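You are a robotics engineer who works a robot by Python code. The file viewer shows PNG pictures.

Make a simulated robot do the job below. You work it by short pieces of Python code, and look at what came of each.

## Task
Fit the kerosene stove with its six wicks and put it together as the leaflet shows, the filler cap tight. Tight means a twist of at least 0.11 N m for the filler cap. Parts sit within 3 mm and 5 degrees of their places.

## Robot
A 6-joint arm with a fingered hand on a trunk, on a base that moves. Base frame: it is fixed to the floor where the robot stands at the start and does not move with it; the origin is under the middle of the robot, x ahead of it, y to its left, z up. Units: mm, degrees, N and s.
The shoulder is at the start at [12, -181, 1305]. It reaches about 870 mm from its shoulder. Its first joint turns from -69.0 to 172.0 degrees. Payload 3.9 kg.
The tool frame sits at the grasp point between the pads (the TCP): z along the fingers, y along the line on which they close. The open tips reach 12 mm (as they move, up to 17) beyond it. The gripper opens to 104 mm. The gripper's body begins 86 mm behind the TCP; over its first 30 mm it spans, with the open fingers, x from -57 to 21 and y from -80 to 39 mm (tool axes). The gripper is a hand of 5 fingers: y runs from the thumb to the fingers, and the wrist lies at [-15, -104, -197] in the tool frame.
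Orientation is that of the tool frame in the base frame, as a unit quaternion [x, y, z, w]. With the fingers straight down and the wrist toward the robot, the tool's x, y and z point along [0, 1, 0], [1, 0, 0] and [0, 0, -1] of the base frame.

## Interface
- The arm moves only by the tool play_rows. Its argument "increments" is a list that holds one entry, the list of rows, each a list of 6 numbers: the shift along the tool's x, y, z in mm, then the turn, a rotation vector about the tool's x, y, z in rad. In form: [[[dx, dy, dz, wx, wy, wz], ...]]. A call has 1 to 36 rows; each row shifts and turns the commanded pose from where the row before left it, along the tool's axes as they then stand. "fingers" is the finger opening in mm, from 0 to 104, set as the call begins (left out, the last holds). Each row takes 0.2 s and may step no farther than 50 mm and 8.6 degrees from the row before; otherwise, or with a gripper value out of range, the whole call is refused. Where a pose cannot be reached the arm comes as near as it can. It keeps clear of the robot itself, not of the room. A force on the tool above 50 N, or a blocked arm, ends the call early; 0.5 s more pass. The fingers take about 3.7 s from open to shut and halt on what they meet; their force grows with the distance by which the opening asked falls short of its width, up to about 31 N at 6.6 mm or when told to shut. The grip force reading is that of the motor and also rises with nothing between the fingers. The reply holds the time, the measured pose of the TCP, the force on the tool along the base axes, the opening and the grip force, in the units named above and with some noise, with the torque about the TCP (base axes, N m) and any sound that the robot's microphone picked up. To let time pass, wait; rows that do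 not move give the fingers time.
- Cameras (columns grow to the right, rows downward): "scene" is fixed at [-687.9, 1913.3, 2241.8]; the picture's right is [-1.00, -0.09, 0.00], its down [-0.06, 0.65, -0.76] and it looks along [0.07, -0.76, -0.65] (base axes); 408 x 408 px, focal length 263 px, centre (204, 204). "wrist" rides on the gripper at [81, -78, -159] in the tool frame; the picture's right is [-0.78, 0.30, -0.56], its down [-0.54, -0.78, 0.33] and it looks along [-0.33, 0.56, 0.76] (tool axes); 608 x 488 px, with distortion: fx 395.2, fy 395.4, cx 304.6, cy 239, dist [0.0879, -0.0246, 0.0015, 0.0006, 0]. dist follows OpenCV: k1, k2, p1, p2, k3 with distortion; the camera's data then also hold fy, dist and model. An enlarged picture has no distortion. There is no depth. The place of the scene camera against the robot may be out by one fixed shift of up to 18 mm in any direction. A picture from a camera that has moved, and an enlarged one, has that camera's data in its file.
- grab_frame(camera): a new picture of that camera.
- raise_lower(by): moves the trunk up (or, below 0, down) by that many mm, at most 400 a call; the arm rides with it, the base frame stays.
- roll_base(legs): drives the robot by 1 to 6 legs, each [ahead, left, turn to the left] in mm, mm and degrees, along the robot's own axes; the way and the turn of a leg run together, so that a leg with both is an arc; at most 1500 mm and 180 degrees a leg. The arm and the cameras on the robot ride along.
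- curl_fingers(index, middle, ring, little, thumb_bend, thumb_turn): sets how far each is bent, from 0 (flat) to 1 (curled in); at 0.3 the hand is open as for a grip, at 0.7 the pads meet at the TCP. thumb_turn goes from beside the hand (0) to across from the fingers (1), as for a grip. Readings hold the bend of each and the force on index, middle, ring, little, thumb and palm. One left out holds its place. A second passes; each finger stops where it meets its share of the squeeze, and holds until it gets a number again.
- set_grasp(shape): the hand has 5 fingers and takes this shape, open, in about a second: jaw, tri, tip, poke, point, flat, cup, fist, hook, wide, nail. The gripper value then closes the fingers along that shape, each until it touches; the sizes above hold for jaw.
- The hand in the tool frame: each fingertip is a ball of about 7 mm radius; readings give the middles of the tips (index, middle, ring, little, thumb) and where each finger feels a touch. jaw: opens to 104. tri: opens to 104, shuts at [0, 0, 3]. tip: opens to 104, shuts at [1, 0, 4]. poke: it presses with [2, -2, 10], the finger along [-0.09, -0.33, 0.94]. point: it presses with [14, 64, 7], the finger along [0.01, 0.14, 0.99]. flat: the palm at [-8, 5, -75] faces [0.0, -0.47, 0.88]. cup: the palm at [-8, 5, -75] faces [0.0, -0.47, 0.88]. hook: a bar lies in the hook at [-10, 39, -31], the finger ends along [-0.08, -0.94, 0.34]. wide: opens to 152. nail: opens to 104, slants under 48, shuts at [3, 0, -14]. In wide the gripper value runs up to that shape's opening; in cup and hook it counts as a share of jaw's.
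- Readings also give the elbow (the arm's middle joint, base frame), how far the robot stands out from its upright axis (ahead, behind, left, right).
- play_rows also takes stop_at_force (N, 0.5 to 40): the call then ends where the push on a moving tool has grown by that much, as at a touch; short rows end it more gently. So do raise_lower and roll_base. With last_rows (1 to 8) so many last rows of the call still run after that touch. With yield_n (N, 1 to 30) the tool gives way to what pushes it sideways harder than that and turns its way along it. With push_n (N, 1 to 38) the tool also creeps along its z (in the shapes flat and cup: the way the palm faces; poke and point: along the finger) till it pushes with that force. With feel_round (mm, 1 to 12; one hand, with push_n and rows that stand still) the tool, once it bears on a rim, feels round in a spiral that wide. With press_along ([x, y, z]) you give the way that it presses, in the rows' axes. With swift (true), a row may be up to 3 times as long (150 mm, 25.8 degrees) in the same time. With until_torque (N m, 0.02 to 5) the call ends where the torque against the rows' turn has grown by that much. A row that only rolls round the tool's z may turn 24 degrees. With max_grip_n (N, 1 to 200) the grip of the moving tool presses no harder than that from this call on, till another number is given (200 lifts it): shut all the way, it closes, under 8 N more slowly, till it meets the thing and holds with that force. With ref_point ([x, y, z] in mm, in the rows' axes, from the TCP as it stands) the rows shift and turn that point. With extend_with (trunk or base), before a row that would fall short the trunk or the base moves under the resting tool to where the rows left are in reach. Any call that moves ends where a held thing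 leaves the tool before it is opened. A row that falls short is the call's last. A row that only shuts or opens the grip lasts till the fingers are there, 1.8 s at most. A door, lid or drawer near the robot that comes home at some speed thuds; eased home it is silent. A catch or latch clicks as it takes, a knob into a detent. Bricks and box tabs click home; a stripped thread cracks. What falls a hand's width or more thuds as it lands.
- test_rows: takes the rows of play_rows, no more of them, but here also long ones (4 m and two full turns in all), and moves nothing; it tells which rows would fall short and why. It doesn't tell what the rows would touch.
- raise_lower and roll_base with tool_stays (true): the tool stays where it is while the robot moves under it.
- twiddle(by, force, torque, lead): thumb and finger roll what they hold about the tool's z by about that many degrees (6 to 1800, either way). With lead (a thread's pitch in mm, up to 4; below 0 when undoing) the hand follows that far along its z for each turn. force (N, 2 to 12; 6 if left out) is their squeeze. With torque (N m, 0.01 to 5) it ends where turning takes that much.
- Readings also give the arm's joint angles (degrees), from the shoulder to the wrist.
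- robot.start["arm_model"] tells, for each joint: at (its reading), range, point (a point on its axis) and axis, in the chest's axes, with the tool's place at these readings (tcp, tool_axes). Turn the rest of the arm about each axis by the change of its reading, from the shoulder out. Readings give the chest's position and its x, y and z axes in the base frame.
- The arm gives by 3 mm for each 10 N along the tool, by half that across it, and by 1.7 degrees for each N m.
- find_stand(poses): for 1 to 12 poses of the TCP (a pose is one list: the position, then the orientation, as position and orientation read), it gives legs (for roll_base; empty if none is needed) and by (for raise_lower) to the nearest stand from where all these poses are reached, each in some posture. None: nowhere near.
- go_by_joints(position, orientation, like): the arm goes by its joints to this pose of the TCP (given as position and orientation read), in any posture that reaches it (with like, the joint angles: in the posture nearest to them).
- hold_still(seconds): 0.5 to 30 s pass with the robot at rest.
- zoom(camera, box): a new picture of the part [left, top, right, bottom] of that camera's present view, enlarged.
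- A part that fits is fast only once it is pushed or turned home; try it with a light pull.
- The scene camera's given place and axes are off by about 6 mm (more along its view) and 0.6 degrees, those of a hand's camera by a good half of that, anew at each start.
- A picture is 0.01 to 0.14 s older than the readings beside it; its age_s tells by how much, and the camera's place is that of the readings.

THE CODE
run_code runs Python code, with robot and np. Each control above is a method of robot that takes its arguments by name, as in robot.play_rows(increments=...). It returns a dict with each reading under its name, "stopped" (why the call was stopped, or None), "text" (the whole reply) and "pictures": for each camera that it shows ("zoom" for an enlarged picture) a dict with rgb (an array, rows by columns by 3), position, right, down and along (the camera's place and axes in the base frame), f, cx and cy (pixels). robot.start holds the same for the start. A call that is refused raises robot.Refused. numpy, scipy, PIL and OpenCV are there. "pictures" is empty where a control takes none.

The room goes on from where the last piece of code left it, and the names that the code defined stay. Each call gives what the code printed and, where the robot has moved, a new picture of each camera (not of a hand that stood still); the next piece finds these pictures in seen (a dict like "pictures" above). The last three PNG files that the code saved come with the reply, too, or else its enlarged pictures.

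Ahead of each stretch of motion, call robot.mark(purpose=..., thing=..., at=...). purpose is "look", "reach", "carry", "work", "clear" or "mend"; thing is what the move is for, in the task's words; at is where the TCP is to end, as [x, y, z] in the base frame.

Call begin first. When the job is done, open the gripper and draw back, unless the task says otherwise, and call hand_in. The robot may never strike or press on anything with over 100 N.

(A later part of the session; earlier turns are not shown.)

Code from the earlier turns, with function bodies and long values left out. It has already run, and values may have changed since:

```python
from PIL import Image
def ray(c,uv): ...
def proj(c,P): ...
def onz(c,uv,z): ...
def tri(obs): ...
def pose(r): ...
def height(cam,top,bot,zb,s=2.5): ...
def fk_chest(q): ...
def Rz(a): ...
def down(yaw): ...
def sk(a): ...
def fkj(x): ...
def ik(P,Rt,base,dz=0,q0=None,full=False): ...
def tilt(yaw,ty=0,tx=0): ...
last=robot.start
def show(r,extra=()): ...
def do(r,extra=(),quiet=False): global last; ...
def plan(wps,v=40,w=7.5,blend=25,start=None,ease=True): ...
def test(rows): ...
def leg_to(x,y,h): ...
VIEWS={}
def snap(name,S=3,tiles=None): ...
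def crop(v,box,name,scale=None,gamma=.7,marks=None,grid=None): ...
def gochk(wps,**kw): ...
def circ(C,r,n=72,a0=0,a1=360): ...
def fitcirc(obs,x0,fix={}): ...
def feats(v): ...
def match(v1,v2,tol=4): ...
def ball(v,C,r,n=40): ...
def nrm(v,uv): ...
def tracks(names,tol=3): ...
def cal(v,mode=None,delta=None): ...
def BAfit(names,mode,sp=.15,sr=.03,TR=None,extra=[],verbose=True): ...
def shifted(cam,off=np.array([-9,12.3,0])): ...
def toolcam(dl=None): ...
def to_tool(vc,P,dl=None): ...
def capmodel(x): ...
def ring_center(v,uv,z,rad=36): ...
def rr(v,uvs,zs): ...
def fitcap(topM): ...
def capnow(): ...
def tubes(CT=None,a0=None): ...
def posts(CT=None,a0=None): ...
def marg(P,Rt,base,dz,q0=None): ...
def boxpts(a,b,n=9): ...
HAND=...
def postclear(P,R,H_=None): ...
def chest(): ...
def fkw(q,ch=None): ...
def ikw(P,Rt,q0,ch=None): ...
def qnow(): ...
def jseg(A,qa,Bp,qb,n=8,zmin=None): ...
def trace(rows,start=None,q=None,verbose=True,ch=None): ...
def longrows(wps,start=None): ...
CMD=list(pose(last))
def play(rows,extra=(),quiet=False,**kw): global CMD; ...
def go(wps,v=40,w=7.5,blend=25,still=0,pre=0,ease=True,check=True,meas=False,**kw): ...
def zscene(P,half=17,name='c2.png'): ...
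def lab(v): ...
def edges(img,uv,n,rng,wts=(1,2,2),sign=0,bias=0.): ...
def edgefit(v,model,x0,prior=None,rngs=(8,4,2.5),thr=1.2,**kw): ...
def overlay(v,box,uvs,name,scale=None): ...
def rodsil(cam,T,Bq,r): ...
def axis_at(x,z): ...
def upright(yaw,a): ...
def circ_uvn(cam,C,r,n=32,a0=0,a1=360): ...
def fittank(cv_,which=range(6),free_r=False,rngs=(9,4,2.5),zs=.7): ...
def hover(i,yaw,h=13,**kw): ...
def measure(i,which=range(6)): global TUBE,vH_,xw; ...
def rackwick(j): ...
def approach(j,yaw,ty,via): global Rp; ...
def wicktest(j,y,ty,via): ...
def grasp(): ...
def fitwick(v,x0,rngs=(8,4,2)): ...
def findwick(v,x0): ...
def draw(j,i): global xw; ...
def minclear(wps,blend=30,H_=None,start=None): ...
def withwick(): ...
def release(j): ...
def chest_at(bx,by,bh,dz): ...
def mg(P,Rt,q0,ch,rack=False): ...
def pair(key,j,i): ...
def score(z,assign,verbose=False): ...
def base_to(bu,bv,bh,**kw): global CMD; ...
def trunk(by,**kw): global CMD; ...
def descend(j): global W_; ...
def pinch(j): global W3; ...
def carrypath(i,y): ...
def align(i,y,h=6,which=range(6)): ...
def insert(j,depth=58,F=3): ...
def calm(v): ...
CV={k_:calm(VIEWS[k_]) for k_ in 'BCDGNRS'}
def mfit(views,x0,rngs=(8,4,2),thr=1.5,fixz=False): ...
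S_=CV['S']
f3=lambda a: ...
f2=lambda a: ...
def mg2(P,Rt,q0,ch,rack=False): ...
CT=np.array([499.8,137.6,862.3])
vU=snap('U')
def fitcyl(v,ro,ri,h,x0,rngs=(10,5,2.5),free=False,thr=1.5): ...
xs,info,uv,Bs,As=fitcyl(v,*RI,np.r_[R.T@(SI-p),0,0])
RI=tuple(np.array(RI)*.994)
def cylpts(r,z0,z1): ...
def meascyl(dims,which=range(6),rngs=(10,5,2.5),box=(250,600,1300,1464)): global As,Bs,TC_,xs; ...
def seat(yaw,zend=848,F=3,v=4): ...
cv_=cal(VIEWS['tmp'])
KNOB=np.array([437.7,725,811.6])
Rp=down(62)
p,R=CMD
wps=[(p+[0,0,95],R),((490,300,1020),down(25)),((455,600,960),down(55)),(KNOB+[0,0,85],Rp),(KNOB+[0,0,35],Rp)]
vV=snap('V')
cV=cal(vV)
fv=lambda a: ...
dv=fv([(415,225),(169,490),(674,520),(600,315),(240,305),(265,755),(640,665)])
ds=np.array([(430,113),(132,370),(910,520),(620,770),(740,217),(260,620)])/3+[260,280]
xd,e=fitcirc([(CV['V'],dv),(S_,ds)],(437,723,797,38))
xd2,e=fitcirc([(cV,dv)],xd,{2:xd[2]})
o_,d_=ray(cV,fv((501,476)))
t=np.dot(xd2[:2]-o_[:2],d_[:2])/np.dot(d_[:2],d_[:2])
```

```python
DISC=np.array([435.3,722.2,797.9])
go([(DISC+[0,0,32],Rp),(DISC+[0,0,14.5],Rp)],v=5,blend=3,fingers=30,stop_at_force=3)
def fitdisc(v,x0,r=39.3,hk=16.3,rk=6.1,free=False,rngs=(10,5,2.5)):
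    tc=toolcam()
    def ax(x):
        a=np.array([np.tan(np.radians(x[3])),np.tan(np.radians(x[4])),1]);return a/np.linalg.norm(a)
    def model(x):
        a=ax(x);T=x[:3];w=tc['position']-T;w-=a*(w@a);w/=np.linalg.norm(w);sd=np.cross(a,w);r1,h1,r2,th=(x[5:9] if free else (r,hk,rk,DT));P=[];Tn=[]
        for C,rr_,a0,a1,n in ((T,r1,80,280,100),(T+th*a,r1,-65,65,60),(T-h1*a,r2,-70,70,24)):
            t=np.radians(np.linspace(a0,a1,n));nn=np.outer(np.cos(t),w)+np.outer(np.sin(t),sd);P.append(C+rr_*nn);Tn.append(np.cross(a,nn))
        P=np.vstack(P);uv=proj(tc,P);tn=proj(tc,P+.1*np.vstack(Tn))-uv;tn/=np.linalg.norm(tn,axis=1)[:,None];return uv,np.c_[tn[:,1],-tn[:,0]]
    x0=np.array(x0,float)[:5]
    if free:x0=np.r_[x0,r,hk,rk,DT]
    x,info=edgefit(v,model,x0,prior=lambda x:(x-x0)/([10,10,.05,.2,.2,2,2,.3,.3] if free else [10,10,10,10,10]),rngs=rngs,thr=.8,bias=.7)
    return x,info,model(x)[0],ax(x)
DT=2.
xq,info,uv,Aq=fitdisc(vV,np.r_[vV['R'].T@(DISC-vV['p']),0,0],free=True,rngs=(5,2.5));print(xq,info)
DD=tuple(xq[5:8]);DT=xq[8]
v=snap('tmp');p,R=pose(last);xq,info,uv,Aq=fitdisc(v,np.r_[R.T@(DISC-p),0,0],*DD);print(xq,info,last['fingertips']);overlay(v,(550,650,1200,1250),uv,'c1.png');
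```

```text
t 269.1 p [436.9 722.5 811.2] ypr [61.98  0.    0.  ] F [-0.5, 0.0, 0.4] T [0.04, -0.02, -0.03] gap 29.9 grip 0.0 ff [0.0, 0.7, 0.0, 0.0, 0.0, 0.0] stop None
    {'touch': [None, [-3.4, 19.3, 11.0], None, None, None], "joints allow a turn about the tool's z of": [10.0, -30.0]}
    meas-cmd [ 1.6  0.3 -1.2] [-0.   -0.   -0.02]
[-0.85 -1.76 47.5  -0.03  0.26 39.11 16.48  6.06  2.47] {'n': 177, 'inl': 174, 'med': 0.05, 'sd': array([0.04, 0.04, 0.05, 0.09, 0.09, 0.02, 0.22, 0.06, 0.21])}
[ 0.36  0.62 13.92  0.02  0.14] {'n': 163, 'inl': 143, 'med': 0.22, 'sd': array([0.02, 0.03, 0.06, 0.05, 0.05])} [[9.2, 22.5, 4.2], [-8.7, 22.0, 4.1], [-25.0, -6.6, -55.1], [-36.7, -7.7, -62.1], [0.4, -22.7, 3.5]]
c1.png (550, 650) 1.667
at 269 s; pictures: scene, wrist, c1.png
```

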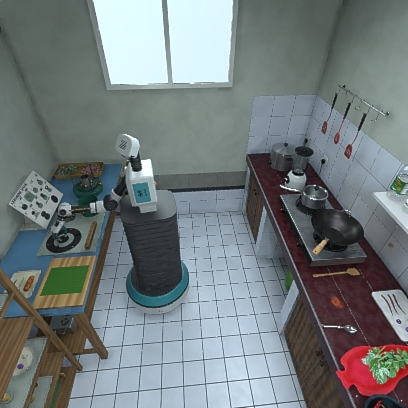

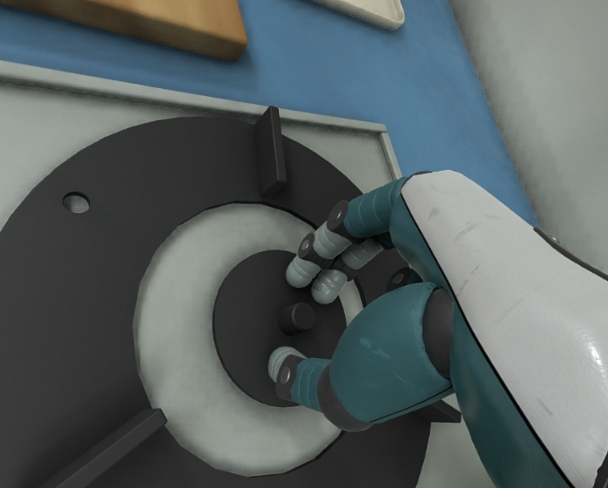

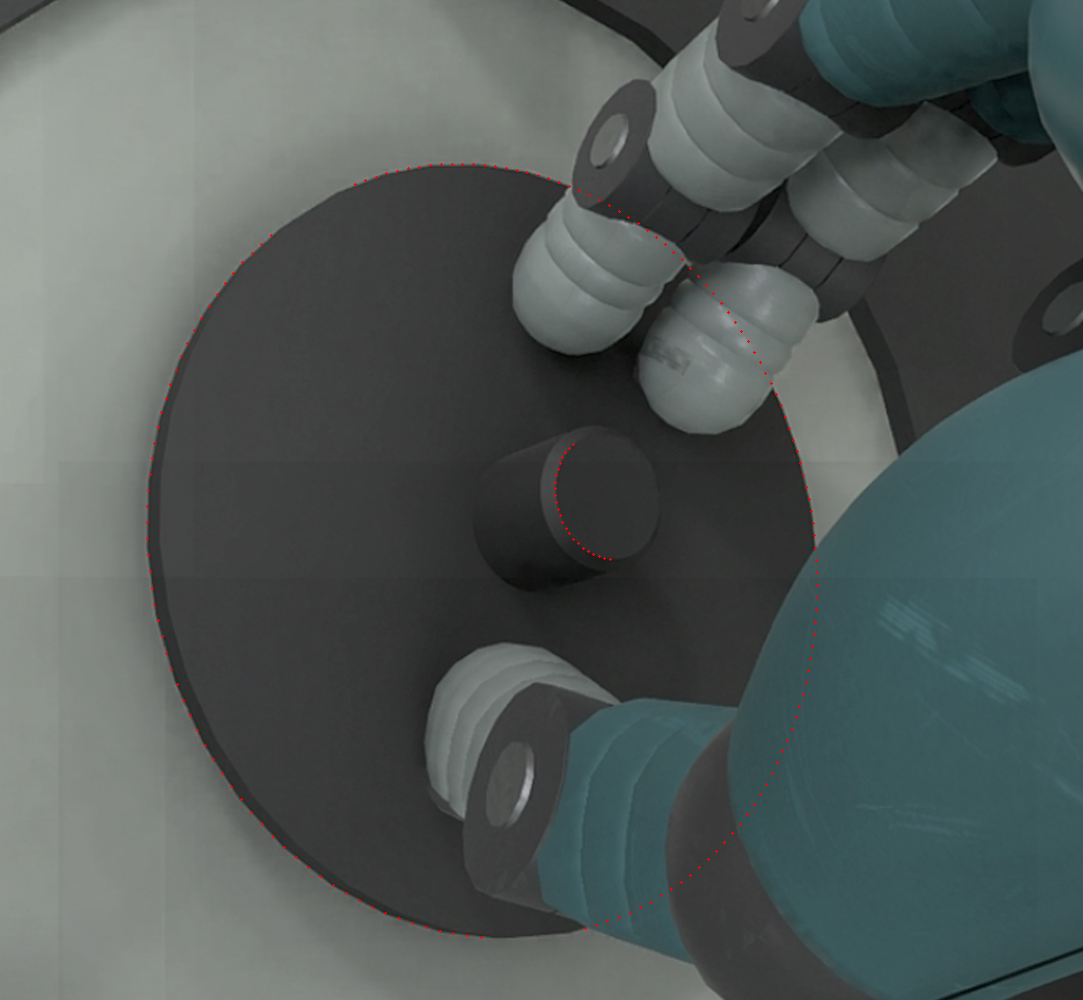

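```python
play([[0.]*6],fingers=0,max_grip_n=5,extra=['fingertips'])
v=snap('tmp');xq,info,uv,Aq=fitdisc(v,xq,*DD,rngs=(25,10,5,2.5));print(xq,info);overlay(v,(550,650,1200,1250),uv,'c1.png');
```

```text
t 270.9 p [436.9 722.3 811.7] ypr [61.87 -0.03 -0.11] F [-0.6, -1.2, 3.0] T [-0.01, 0.03, 0.0] gap 5.2 grip 4.8 ff [4.4, 1.6, 0.0, 0.1, 6.3, 0.0] stop None
    fingertips [[10.0, 7.3, 4.3], [-9.1, 6.2, 3.9], [-25.1, -7.1, -60.3], [-35.5, -8.9, -65.8], [0.1, -14.1, 2.8]]
    {'mean force': [0.22, 0.44, 2.1], 'touch': [[4.6, 6.5, 7.0], [-5.1, 2.9, 2.9], None, None, [0.6, -9.5, 4.7]], "joints allow a turn about the tool's z of": [10.0, -30.0]}
    meas-cmd [ 1.12  0.01 -0.34] [-0.03 -0.11 -0.12]
[-0.02 -0.78 14.48  0.01  0.28] {'n': 163, 'inl': 141, 'med': 0.24, 'sd': array([0.02, 0.02, 0.05, 0.05, 0.05])}
c1.png (550, 650) 1.667
at 271 s; pictures: scene, wrist, c1.png
```

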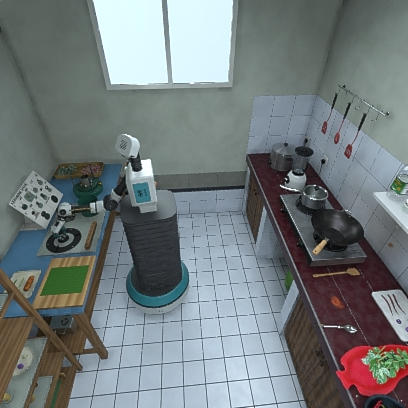

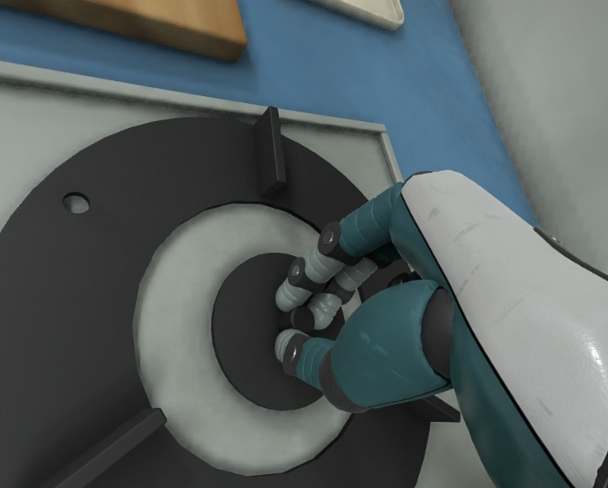

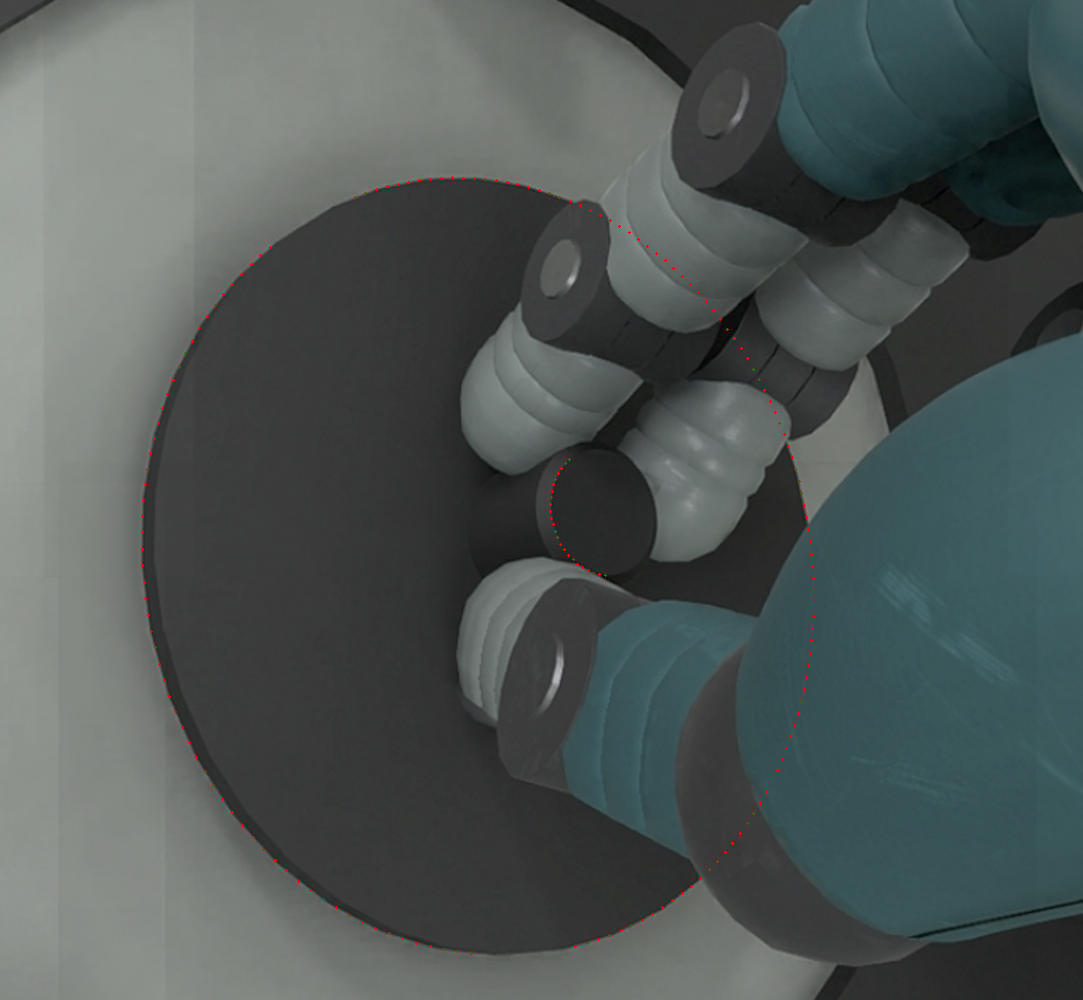

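```python
DD=tuple(np.array(DD)*.993);robot.mark(purpose='carry',thing='flame disc',at=[500.5,137.6,950])
go([(CMD[0]+[0,0,35],None)],v=14)
v=snap('tmp');xq,info,uv,Aq=fitdisc(v,xq,*DD,rngs=(20,10,5,2.5));print(xq,info);overlay(v,(550,650,1200,1250),uv,'c1.png');zscene(pose(last)[0],12);
```

```text
t 272.3 p [434.9 723.6 845.8] ypr [61.87 -0.03 -0.11] F [0.1, 0.3, -0.3] T [-0.01, 0.01, 0.03] gap 4.5 grip 4.8 ff [2.9, 2.0, 0.1, 0.1, 4.8, 0.0] stop None
    {'touch': [[4.9, 3.7, 4.3], [-4.4, 3.9, 3.9], None, None, [-0.3, -8.8, 3.1]], "joints allow a turn about the tool's z of": [0.0, -40.0]}
    meas-cmd [-0.88  1.31 -1.24] [-0.03 -0.11 -0.12]
[ 0.76 -1.14 13.67  1.14 -1.09] {'n': 165, 'inl': 148, 'med': 0.24, 'sd': array([0.02, 0.02, 0.05, 0.05, 0.05])}
c1.png (550, 650) 1.667
at 272 s; pictures: scene, wrist, c1.png, c2.png
```

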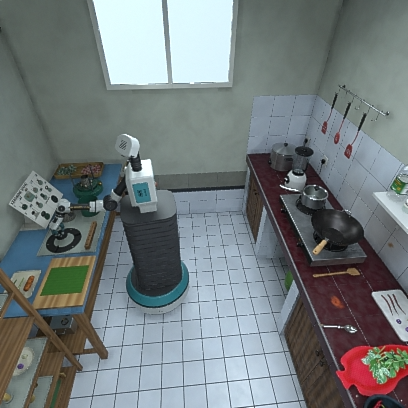

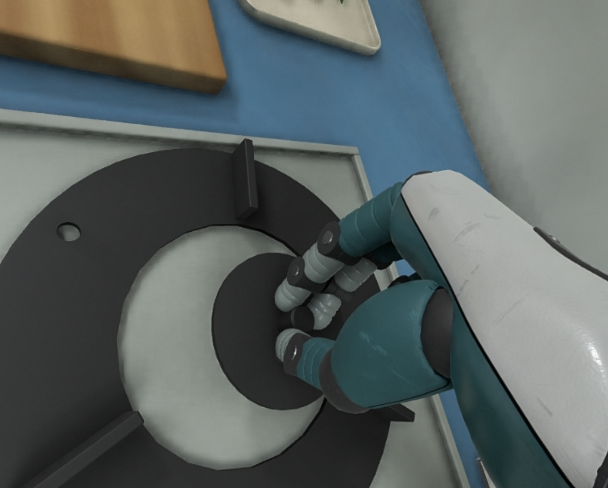

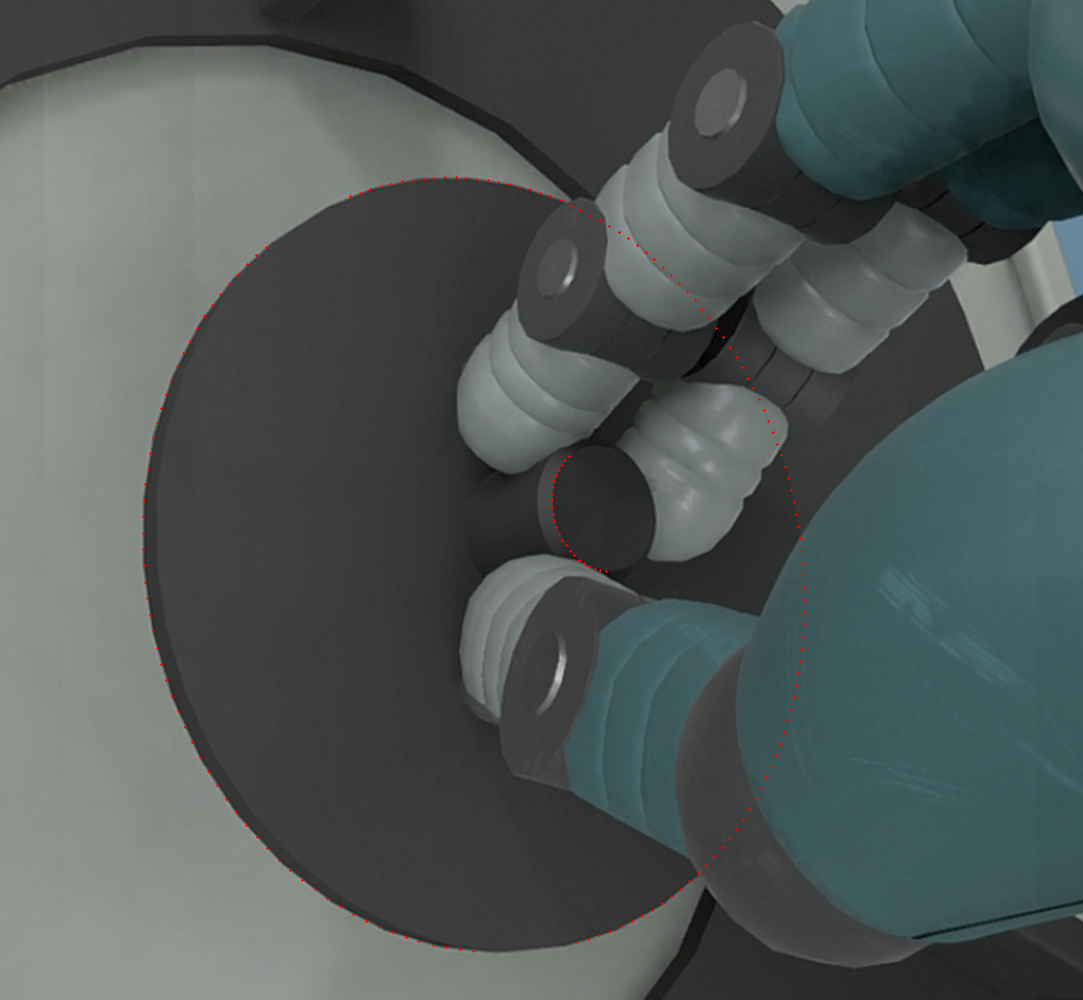

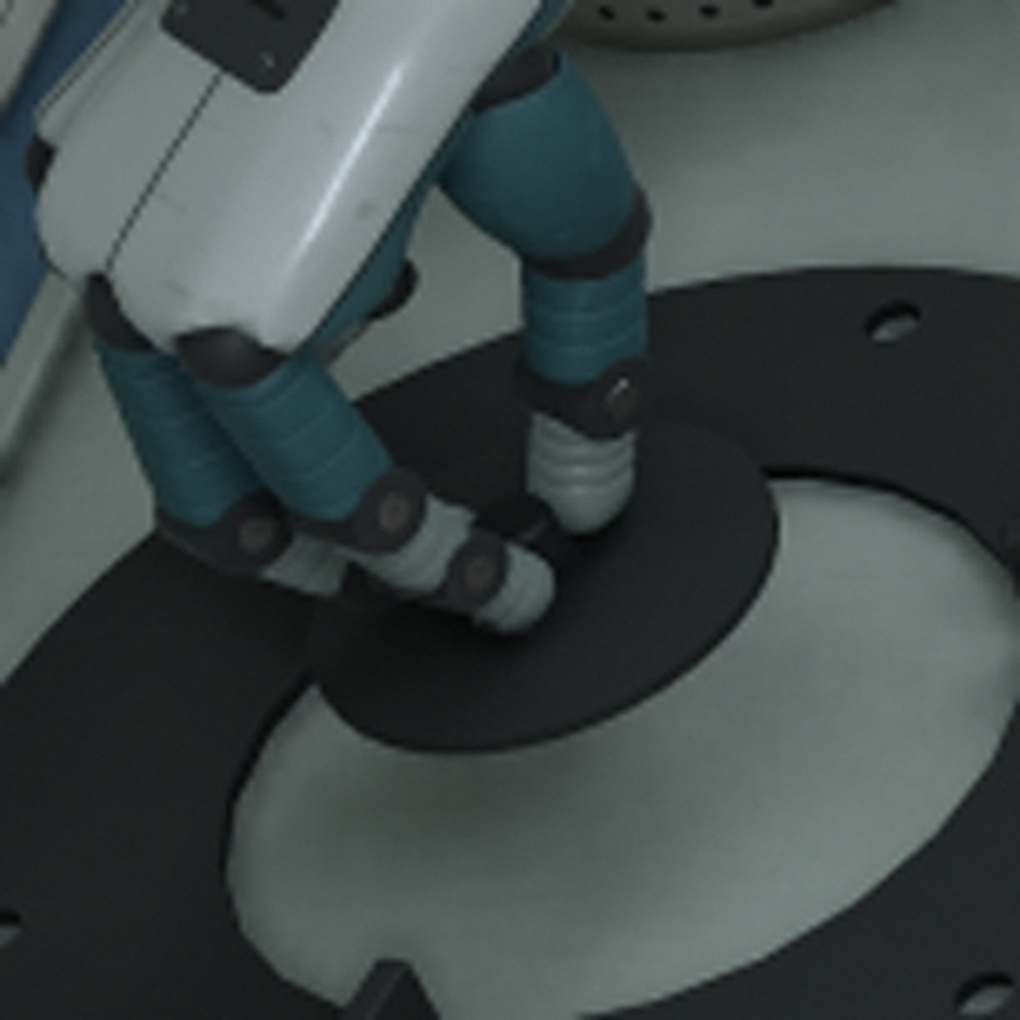

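```python
Rt=upright(12,Aq);spig=xq[:3]+9.5*Aq
wps=[((445,680,935),down(60)),((480,450,990),down(40)),((502,160,1015),Rt),(np.array([500.5,137.6,951])-Rt@spig,Rt)]
print(minclear(wps,H_=np.vstack([HAND,cylpts(39,14,23)])))
go(wps,blend=35)
def measdisc():
    global xq,Aq,TC_,spig
    v=snap('tmp');p,R=pose(last);xq,info,uv,Aq=fitdisc(v,xq,*DD,rngs=(14,6,2.5));print('disc',xq,info['inl'],info['n'],info['med']);spig=xq[:3]+9.5*Aq
    x,info,uvt=fittank(cal(v),[1,2,3,4],rngs=(7,4,2.5));print('tank',x,info['inl'],info['n'],info['med']);TC_=x[:3]
    print('tank centre - spigot',x[:2]-(p+R@spig)[:2],'disc top z',(p+R@xq[:3])[2]-x[2]+862.3,'lean',(R@Aq)[:2]*57.3)
    overlay(v,(400,650,1200,1350),np.r_[uv,uvt,proj(cal(v),circ(x[:3]+[0,0,72.5],34.17))],'c1.png')
measdisc()
```

```text
(np.float64(32.8), np.float64(0.83), np.float64(0.1))
t 276.6 p [504.6 136.3 974.1] ypr [12.19 -0.92 -1.32] F [0.5, 0.0, -0.5] T [0.02, -0.03, -0.04] gap 5.7 grip 3.0 ff [2.9, 1.8, 0.1, 0.1, 3.5, 0.0] stop None
    {'touch': [[5.5, 4.2, 5.9], [-5.1, 2.4, 4.1], None, None, [0.1, -7.5, 3.5]], "joints allow a turn about the tool's z of": [120.0, -30.0]}
    meas-cmd [ 3.14 -1.   -0.1 ] [-0.21  0.13  0.18]
disc [-0.17 -1.34 13.62 -1.32 -2.23] 132 161 0.24
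tank [499.67 137.31 862.85 -10.02   7.73  45.69] 107 117 0.23
tank centre - spigot [-3.82  2.2 ] disc top z 959.9266893163878 lean [-0.73 -2.85]
c1.png (400, 650) 1.429
at 277 s; pictures: scene, wrist, c1.png
```

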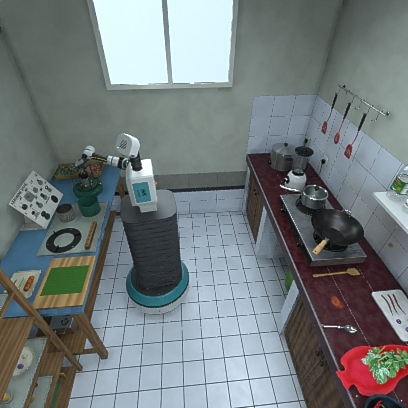

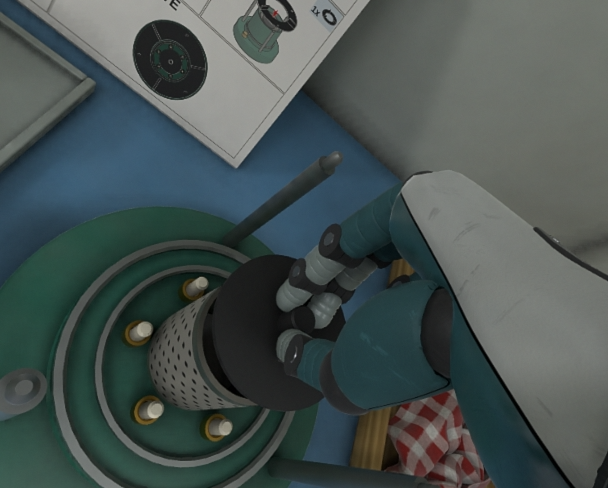

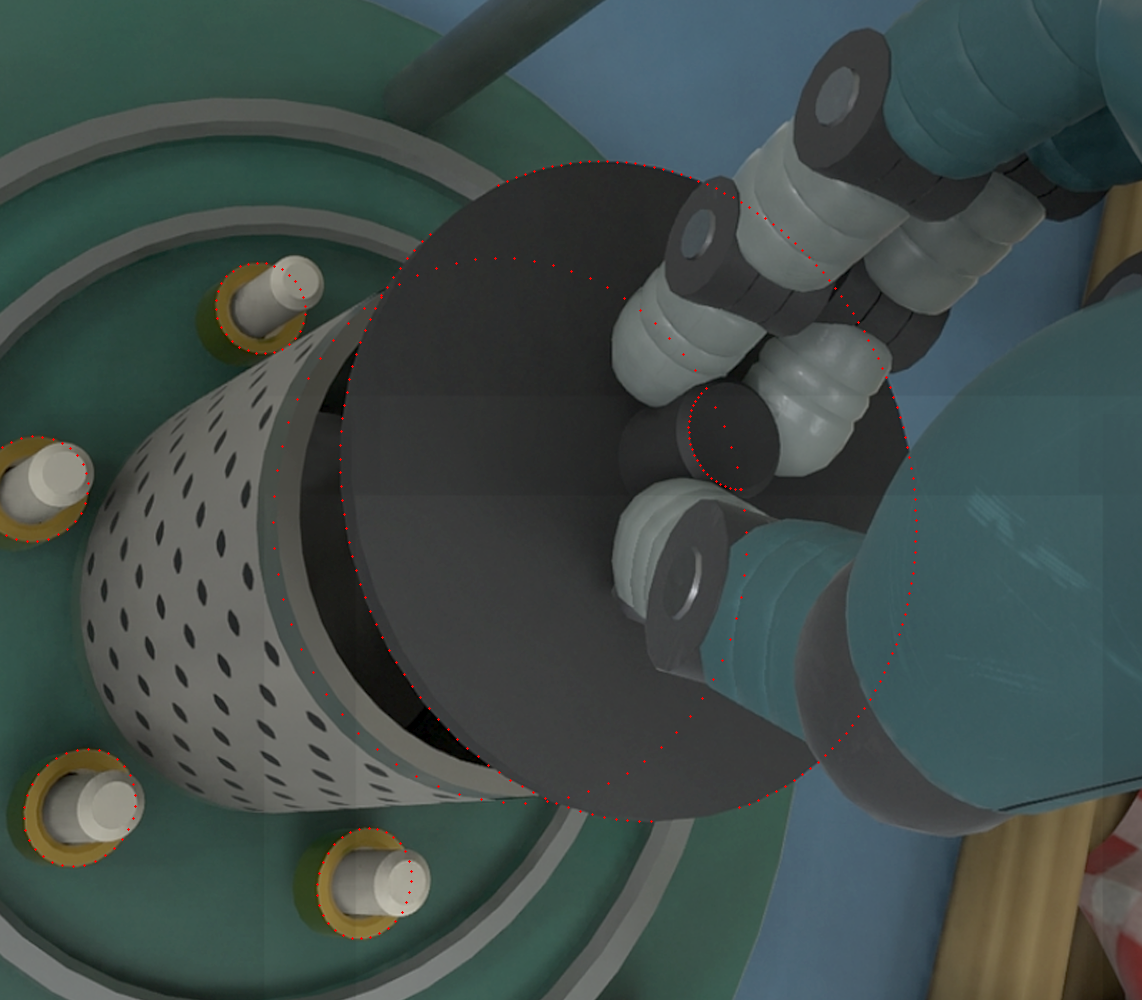

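```python
import inspect
measdisc()
```

```text
disc [-0.16 -1.34 13.59 -1.41 -2.31] 137 157 0.26
tank [499.66 137.32 862.86 -10.01   7.73  45.69] 107 117 0.23
tank centre - spigot [-3.81  2.2 ] disc top z 959.932807041727 lean [-0.78 -2.95]
c1.png (400, 650) 1.429
at 277 s; pictures: c1.png
```

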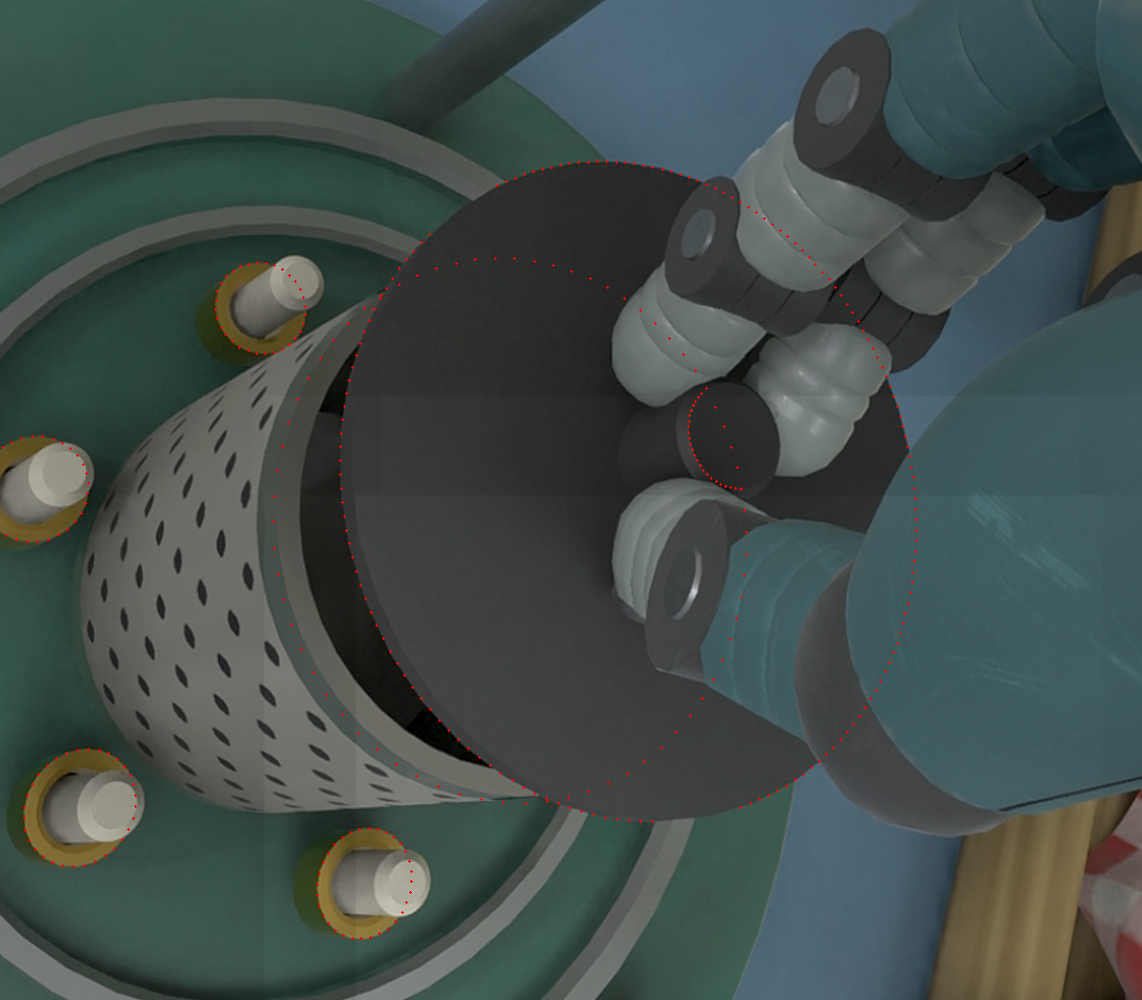

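```python
Rt=upright(12,Aq)
Pq=lambda z:np.r_[TC_[0]+.5,TC_[1],z]-Rt@spig
robot.mark(purpose='carry',thing='flame disc',at=[float(a) for a in Pq(928)])
go([(Pq(939.5),Rt)],v=6,w=2)
measdisc()
```

```text
t 278.4 p [502.  136.9 962.7] ypr [12.31 -2.29  1.55] F [0.9, -0.4, -0.9] T [0.02, 0.01, -0.03] gap 4.0 grip 3.0 ff [2.9, 1.8, 0.0, 0.0, 3.3, 0.0] stop None
    {'touch': [[4.9, 4.2, 4.6], [-5.2, 2.9, 4.4], None, None, [0.0, -7.5, 2.5]], "joints allow a turn about the tool's z of": [120.0, -30.0]}
    meas-cmd [ 1.02 -0.41  0.06] [0.13 0.05 0.34]
disc [-0.2  -1.29 13.74 -1.46 -1.43] 135 162 0.23
tank [499.39 136.89 862.56  -9.94   7.74  45.66] 100 112 0.09
tank centre - spigot [-1.98 -0.07] disc top z 948.6653058439284 lean [0.81 0.27]
c1.png (400, 650) 1.429
at 278 s; pictures: scene, wrist, c1.png
```

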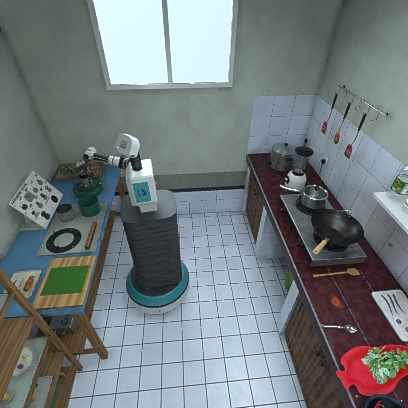

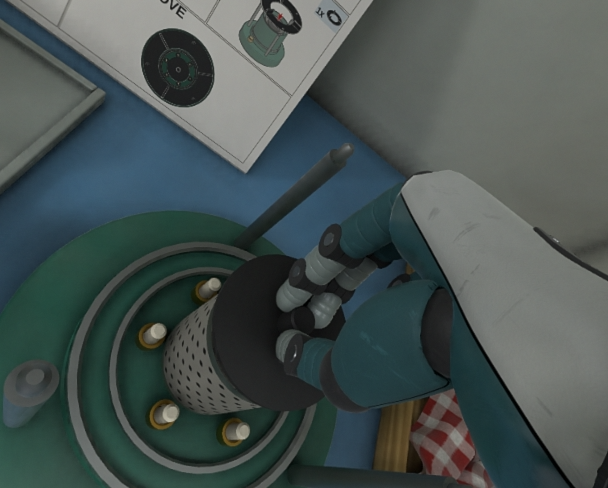

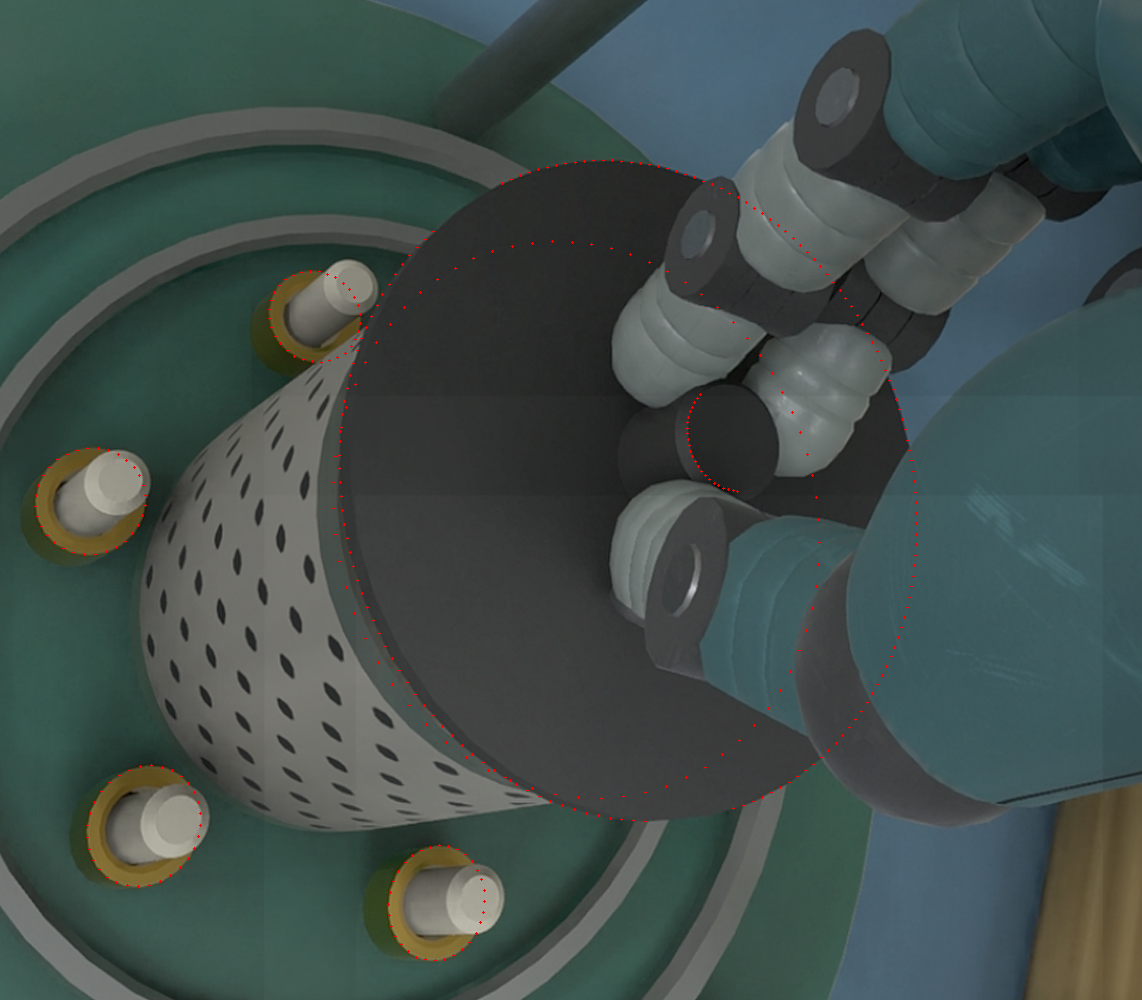

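```python
Rt=upright(12,Aq)
Pq=lambda z:np.r_[TC_[0]+.5,TC_[1],z]-Rt@spig
go([(Pq(936.5),Rt),(Pq(925),Rt)],v=2.5,w=2,blend=2,stop_at_force=2.5)
measdisc()
```

```text
t 280.4 p [502.  136.8 952.7] ypr [11.99 -1.64  1.62] F [-0.6, 0.2, 0.6] T [-0.03, -0.02, -0.01] gap 4.4 grip 3.8 ff [3.4, 1.7, 0.0, 0.0, 4.6, 0.1] stop stopped in row 8: the force on the tool changed by as much as was asked; the commanded pose now lies on the row's line, as far along as the tool got
    {'touch': [[4.9, 3.8, 3.6], [-5.7, 4.0, 3.9], None, None, [-0.3, -7.5, 3.7]], "joints allow a turn about the tool's z of": [120.0, -30.0], 'stopped in row 8': "the force on the tool changed by as much as was asked; the commanded pose now lies on the row's line, as far along as the tool got"}
disc [-0.13 -1.09 13.58 -1.66 -1.5 ] 143 160 0.24
tank [500.22 137.11 862.47 -10.2    7.73  45.66] 100 111 0.22
tank centre - spigot [-1.06  0.2 ] disc top z 938.9242536314144 lean [ 0.14 -0.01]
c1.png (400, 650) 1.429
at 280 s; pictures: scene, wrist, c1.png
```

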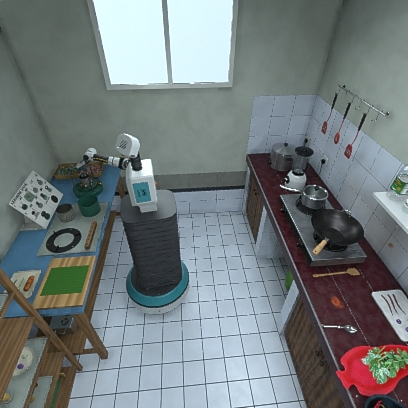

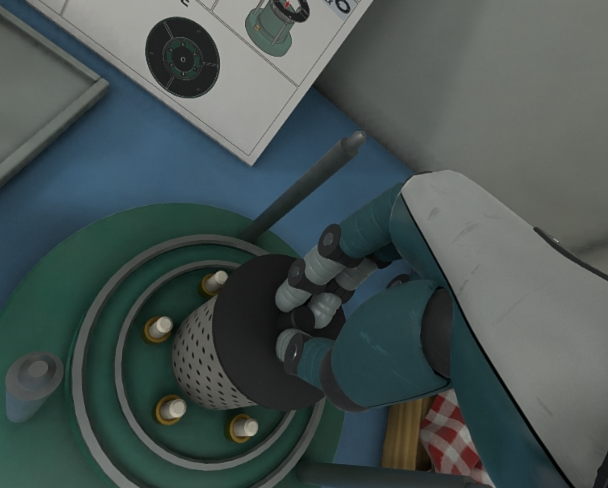

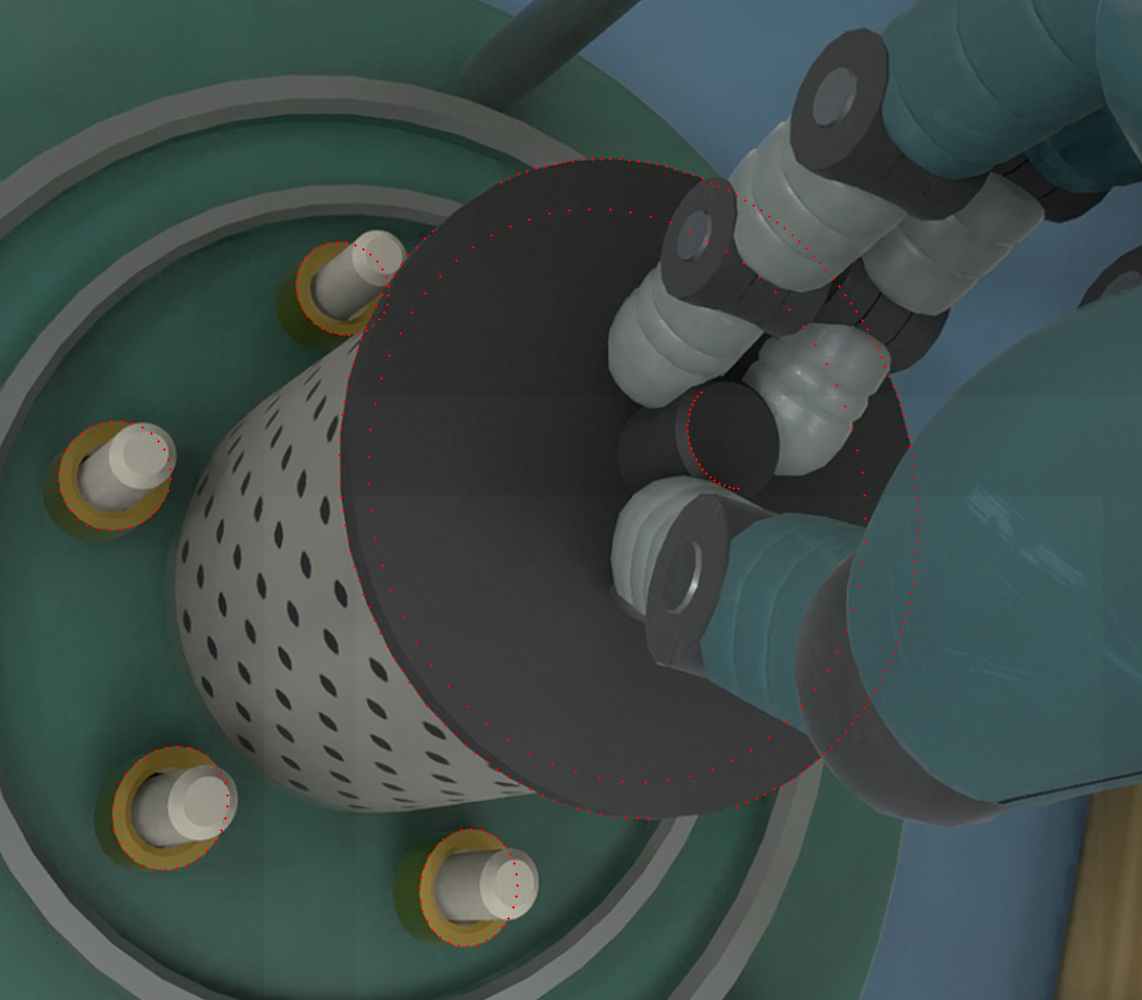

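```python
robot.mark(purpose='clear',thing='flame disc',at=[502,137,1020])
play([[0.]*6]*2,fingers=30)
measdisc()
```

```text
t 282.1 p [501.5 136.6 952.7] ypr [11.99 -1.64  1.62] F [-0.7, -0.6, -0.4] T [0.02, 0.03, -0.01] gap 28.3 grip 0.0 ff [0.1, 0.1, 0.0, 0.1, 0.0, 0.0] stop None
    {'mean force': [0.06, -0.12, 0.13], "joints allow a turn about the tool's z of": [120.0, -30.0]}
    meas-cmd [-0.5 -0.2  0. ] [0. 0. 0.]
disc [ 0.01 -0.55 13.55 -1.66 -1.63] 135 152 0.22
tank [500.23 137.17 862.46 -10.2    7.73  45.66] 99 110 0.13
tank centre - spigot [-1.04  0.22] disc top z 938.9859751126855 lean [ 0.02 -0.03]
c1.png (400, 650) 1.429
at 282 s; pictures: scene, wrist, c1.png
```

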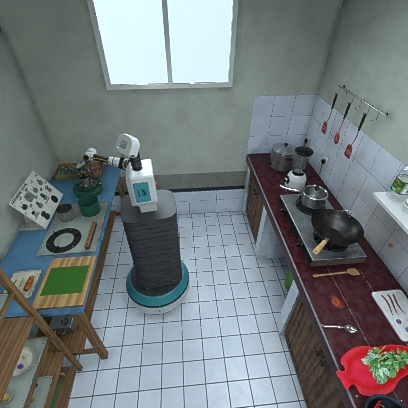

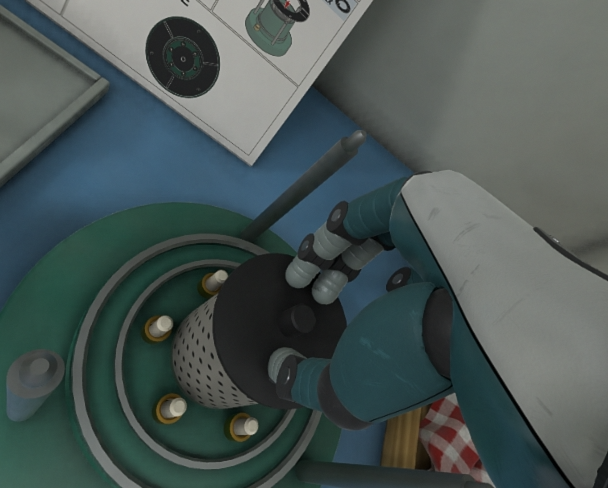

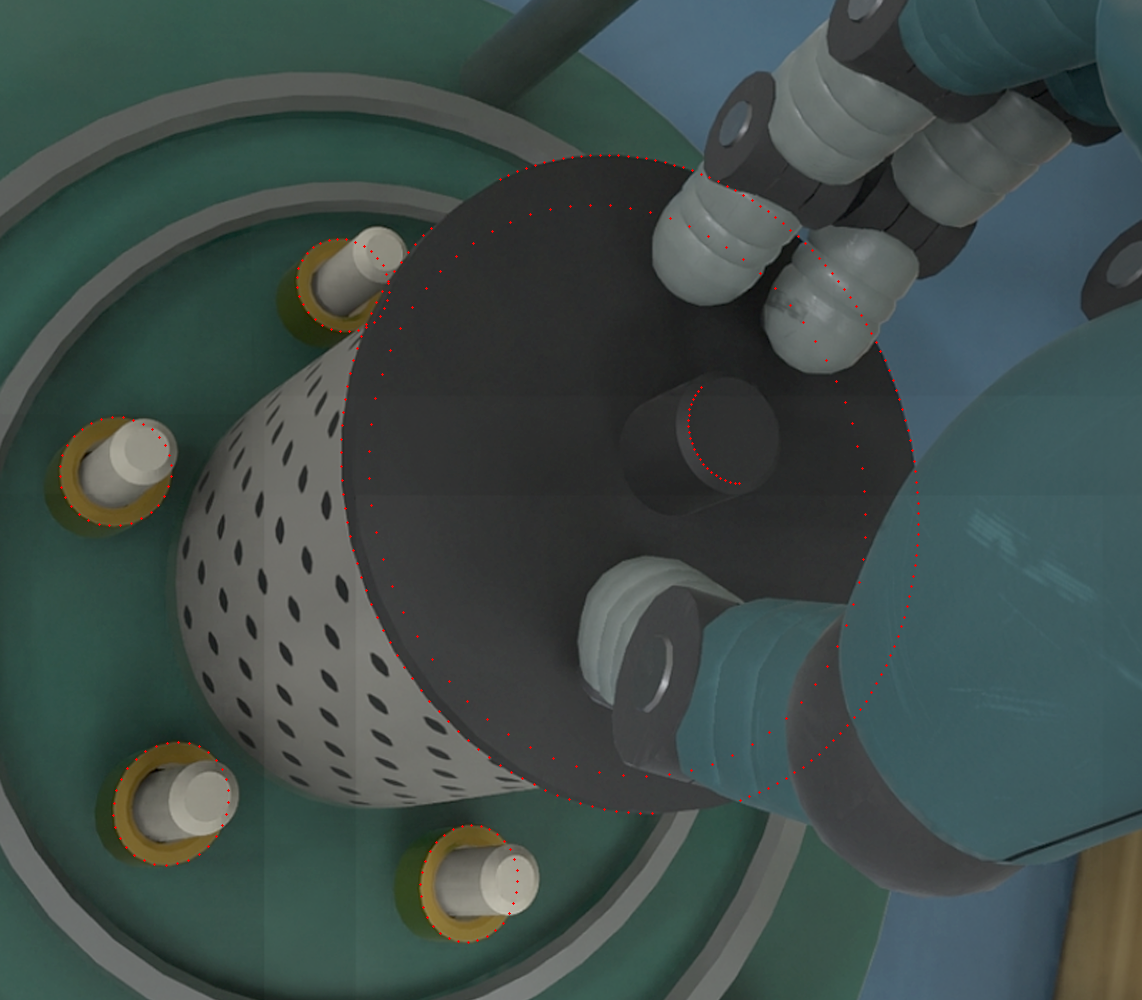

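```python
CT=np.array([500.0,137.3,862.3]) if len(CT)==3 else np.array([500.0,137.3])
OS=np.array([519.5,492.7,882.])
p,R=pose(last)
for yw in (10,15,20,30):
    Ro=down(yw);Pg=OS+[0,0,-11]-Ro@np.array([-5,0,0])
    w1=[(np.r_[p[:2],1012],None),(np.r_[Pg[0]-3,300,1005],down((yw+12)/2)),(Pg+[0,0,75],Ro),(Pg+[0,0,45],Ro)]
    print(yw,minclear(w1),test(plan(w1,start=tuple(CMD),blend=30))[:80])
    w2=[(Pg+[0,0,100],Ro),(np.r_[Pg[0]+5,400,1056],Ro),(np.r_[520,250,1056],down(5)),(np.r_[CT[:2],1056]+[0,5,0],down(-5)),(np.r_[CT[:2],933]+[0,5,0],down(-5))]
    print('   ',minclear(w2,start=(Pg,Ro)))
```

```text
10 (np.float64(38.6), np.float64(0.79), np.float64(0.1)) every row is in reach
fingertips at the last pose, as now bent (base frame): [[5
    (np.float64(44.6), np.float64(0.82), np.float64(0.0))
15 (np.float64(38.6), np.float64(0.79), np.float64(0.1)) every row is in reach
fingertips at the last pose, as now bent (base frame): [[5
    (np.float64(44.6), np.float64(0.82), np.float64(0.0))
20 (np.float64(38.6), np.float64(0.79), np.float64(0.1)) every row is in reach
fingertips at the last pose, as now bent (base frame): [[5
    (np.float64(44.6), np.float64(0.82), np.float64(0.0))
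30 (np.float64(38.6), np.float64(0.79), np.float64(0.1)) every row is in reach
fingertips at the last pose, as now bent (base frame): [[5
    (np.float64(44.6), np.float64(0.82), np.float64(0.0))
at 282 s; pictures: scene, wrist
```

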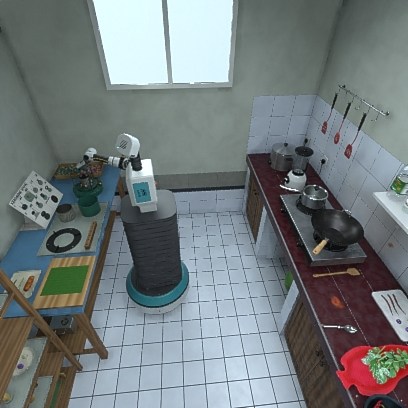

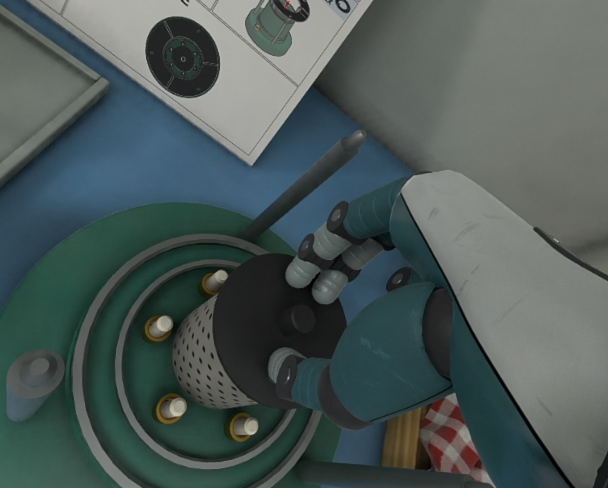

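```python
lc=onz(cal(VIEWS['tmp']),(254*3,164*3),786);print('leaflet corner',lc)
assert np.ravel(lc)[0]>640
yw=15;Ro=down(yw);Pg=OS+[0,0,-11]-Ro@np.array([-5,0,0])
robot.mark(purpose='reach',thing='outer perforated sleeve',at=[float(a) for a in Pg])
p,R=pose(last)
go([(np.r_[p[:2],1012],None),(np.r_[Pg[0]-3,330,1005],down(14)),(Pg+[0,0,75],Ro),(Pg+[0,0,42],Ro)],blend=30,fingers=100)
do(robot.set_grasp(shape='wide'))
print(last['text'])
v=snap('W');CV['W']=cal(v)
overlay(v,(0,0,1824,1464),proj(CV['W'],np.r_[circ(OS,59.5),circ(OS,56.7)]),'c1.png')
```

```text
leaflet corner [706.86 213.52 786.  ]
t 286.1 p [519.  497.5 914. ] ypr [14.79 -0.07 -0.09] F [-0.6, 1.0, 0.2] T [0.0, 0.01, -0.01] gap 97.5 grip 0.0 ff [0.0, 0.0, 0.0, 0.0, 0.0, 0.0] stop None
    {"joints allow a turn about the tool's z of": [100.0, -70.0]}
    meas-cmd [ 0.79 -0.03  1.  ] [-0.07 -0.09 -0.21]
t 287.0 p [518.9 497.4 913.8] ypr [14.79 -0.07 -0.09] F [0.3, -0.7, -0.7] T [0.02, -0.02, -0.07] gap 150.6 grip 0.2 ff [0.0, 0.1, 0.0, 0.0, 0.1, 0.1] stop None
t: 287.0
position: [518.9, 497.4, 913.8]
orientation: [0.61, 0.792, 0.0, 0.001]
force: [0.3, -0.7, -0.7]
torque: [0.02, -0.02, -0.07]
finger_gap: 150.6
grasp_force: 0.2
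shape: wide
bend: [0.15, 0.17, 0.19, 0.14, 0.0, 1.0]
finger forces: [0.0, 0.1, 0.0, 0.0, 0.1, 0.1]
fingertips: [[6.1, 82.8, -13.8], [-10.7, 82.6, -12.0], [-25.9, 74.5, -11.9], [-47.2, 69.3, -29.3], [0.0, -82.9, -14.4]]
joint angles: [35.9, 7.0, 0.0, 80.3, 5.1, -77.8, 1.6]
elbow: [125.1, 437.6, 1011.1]
trunk travel left (down, up): [-368.0, 90.0]
robot x, y, heading: [-159.6, 578.3, 17.8]
stands out: [715.0, 284.0, 284.0, 350.0]
chest position: [-180.3, 569.7, 1264.5]
chest axes: [[0.9512, 0.3075, -0.0242], [-0.3076, 0.9515, 0.0023], [0.0237, 0.0052, 0.9997]]
c1.png (0, 0) 0.658
at 287 s; pictures: scene, wrist, c1.png
```

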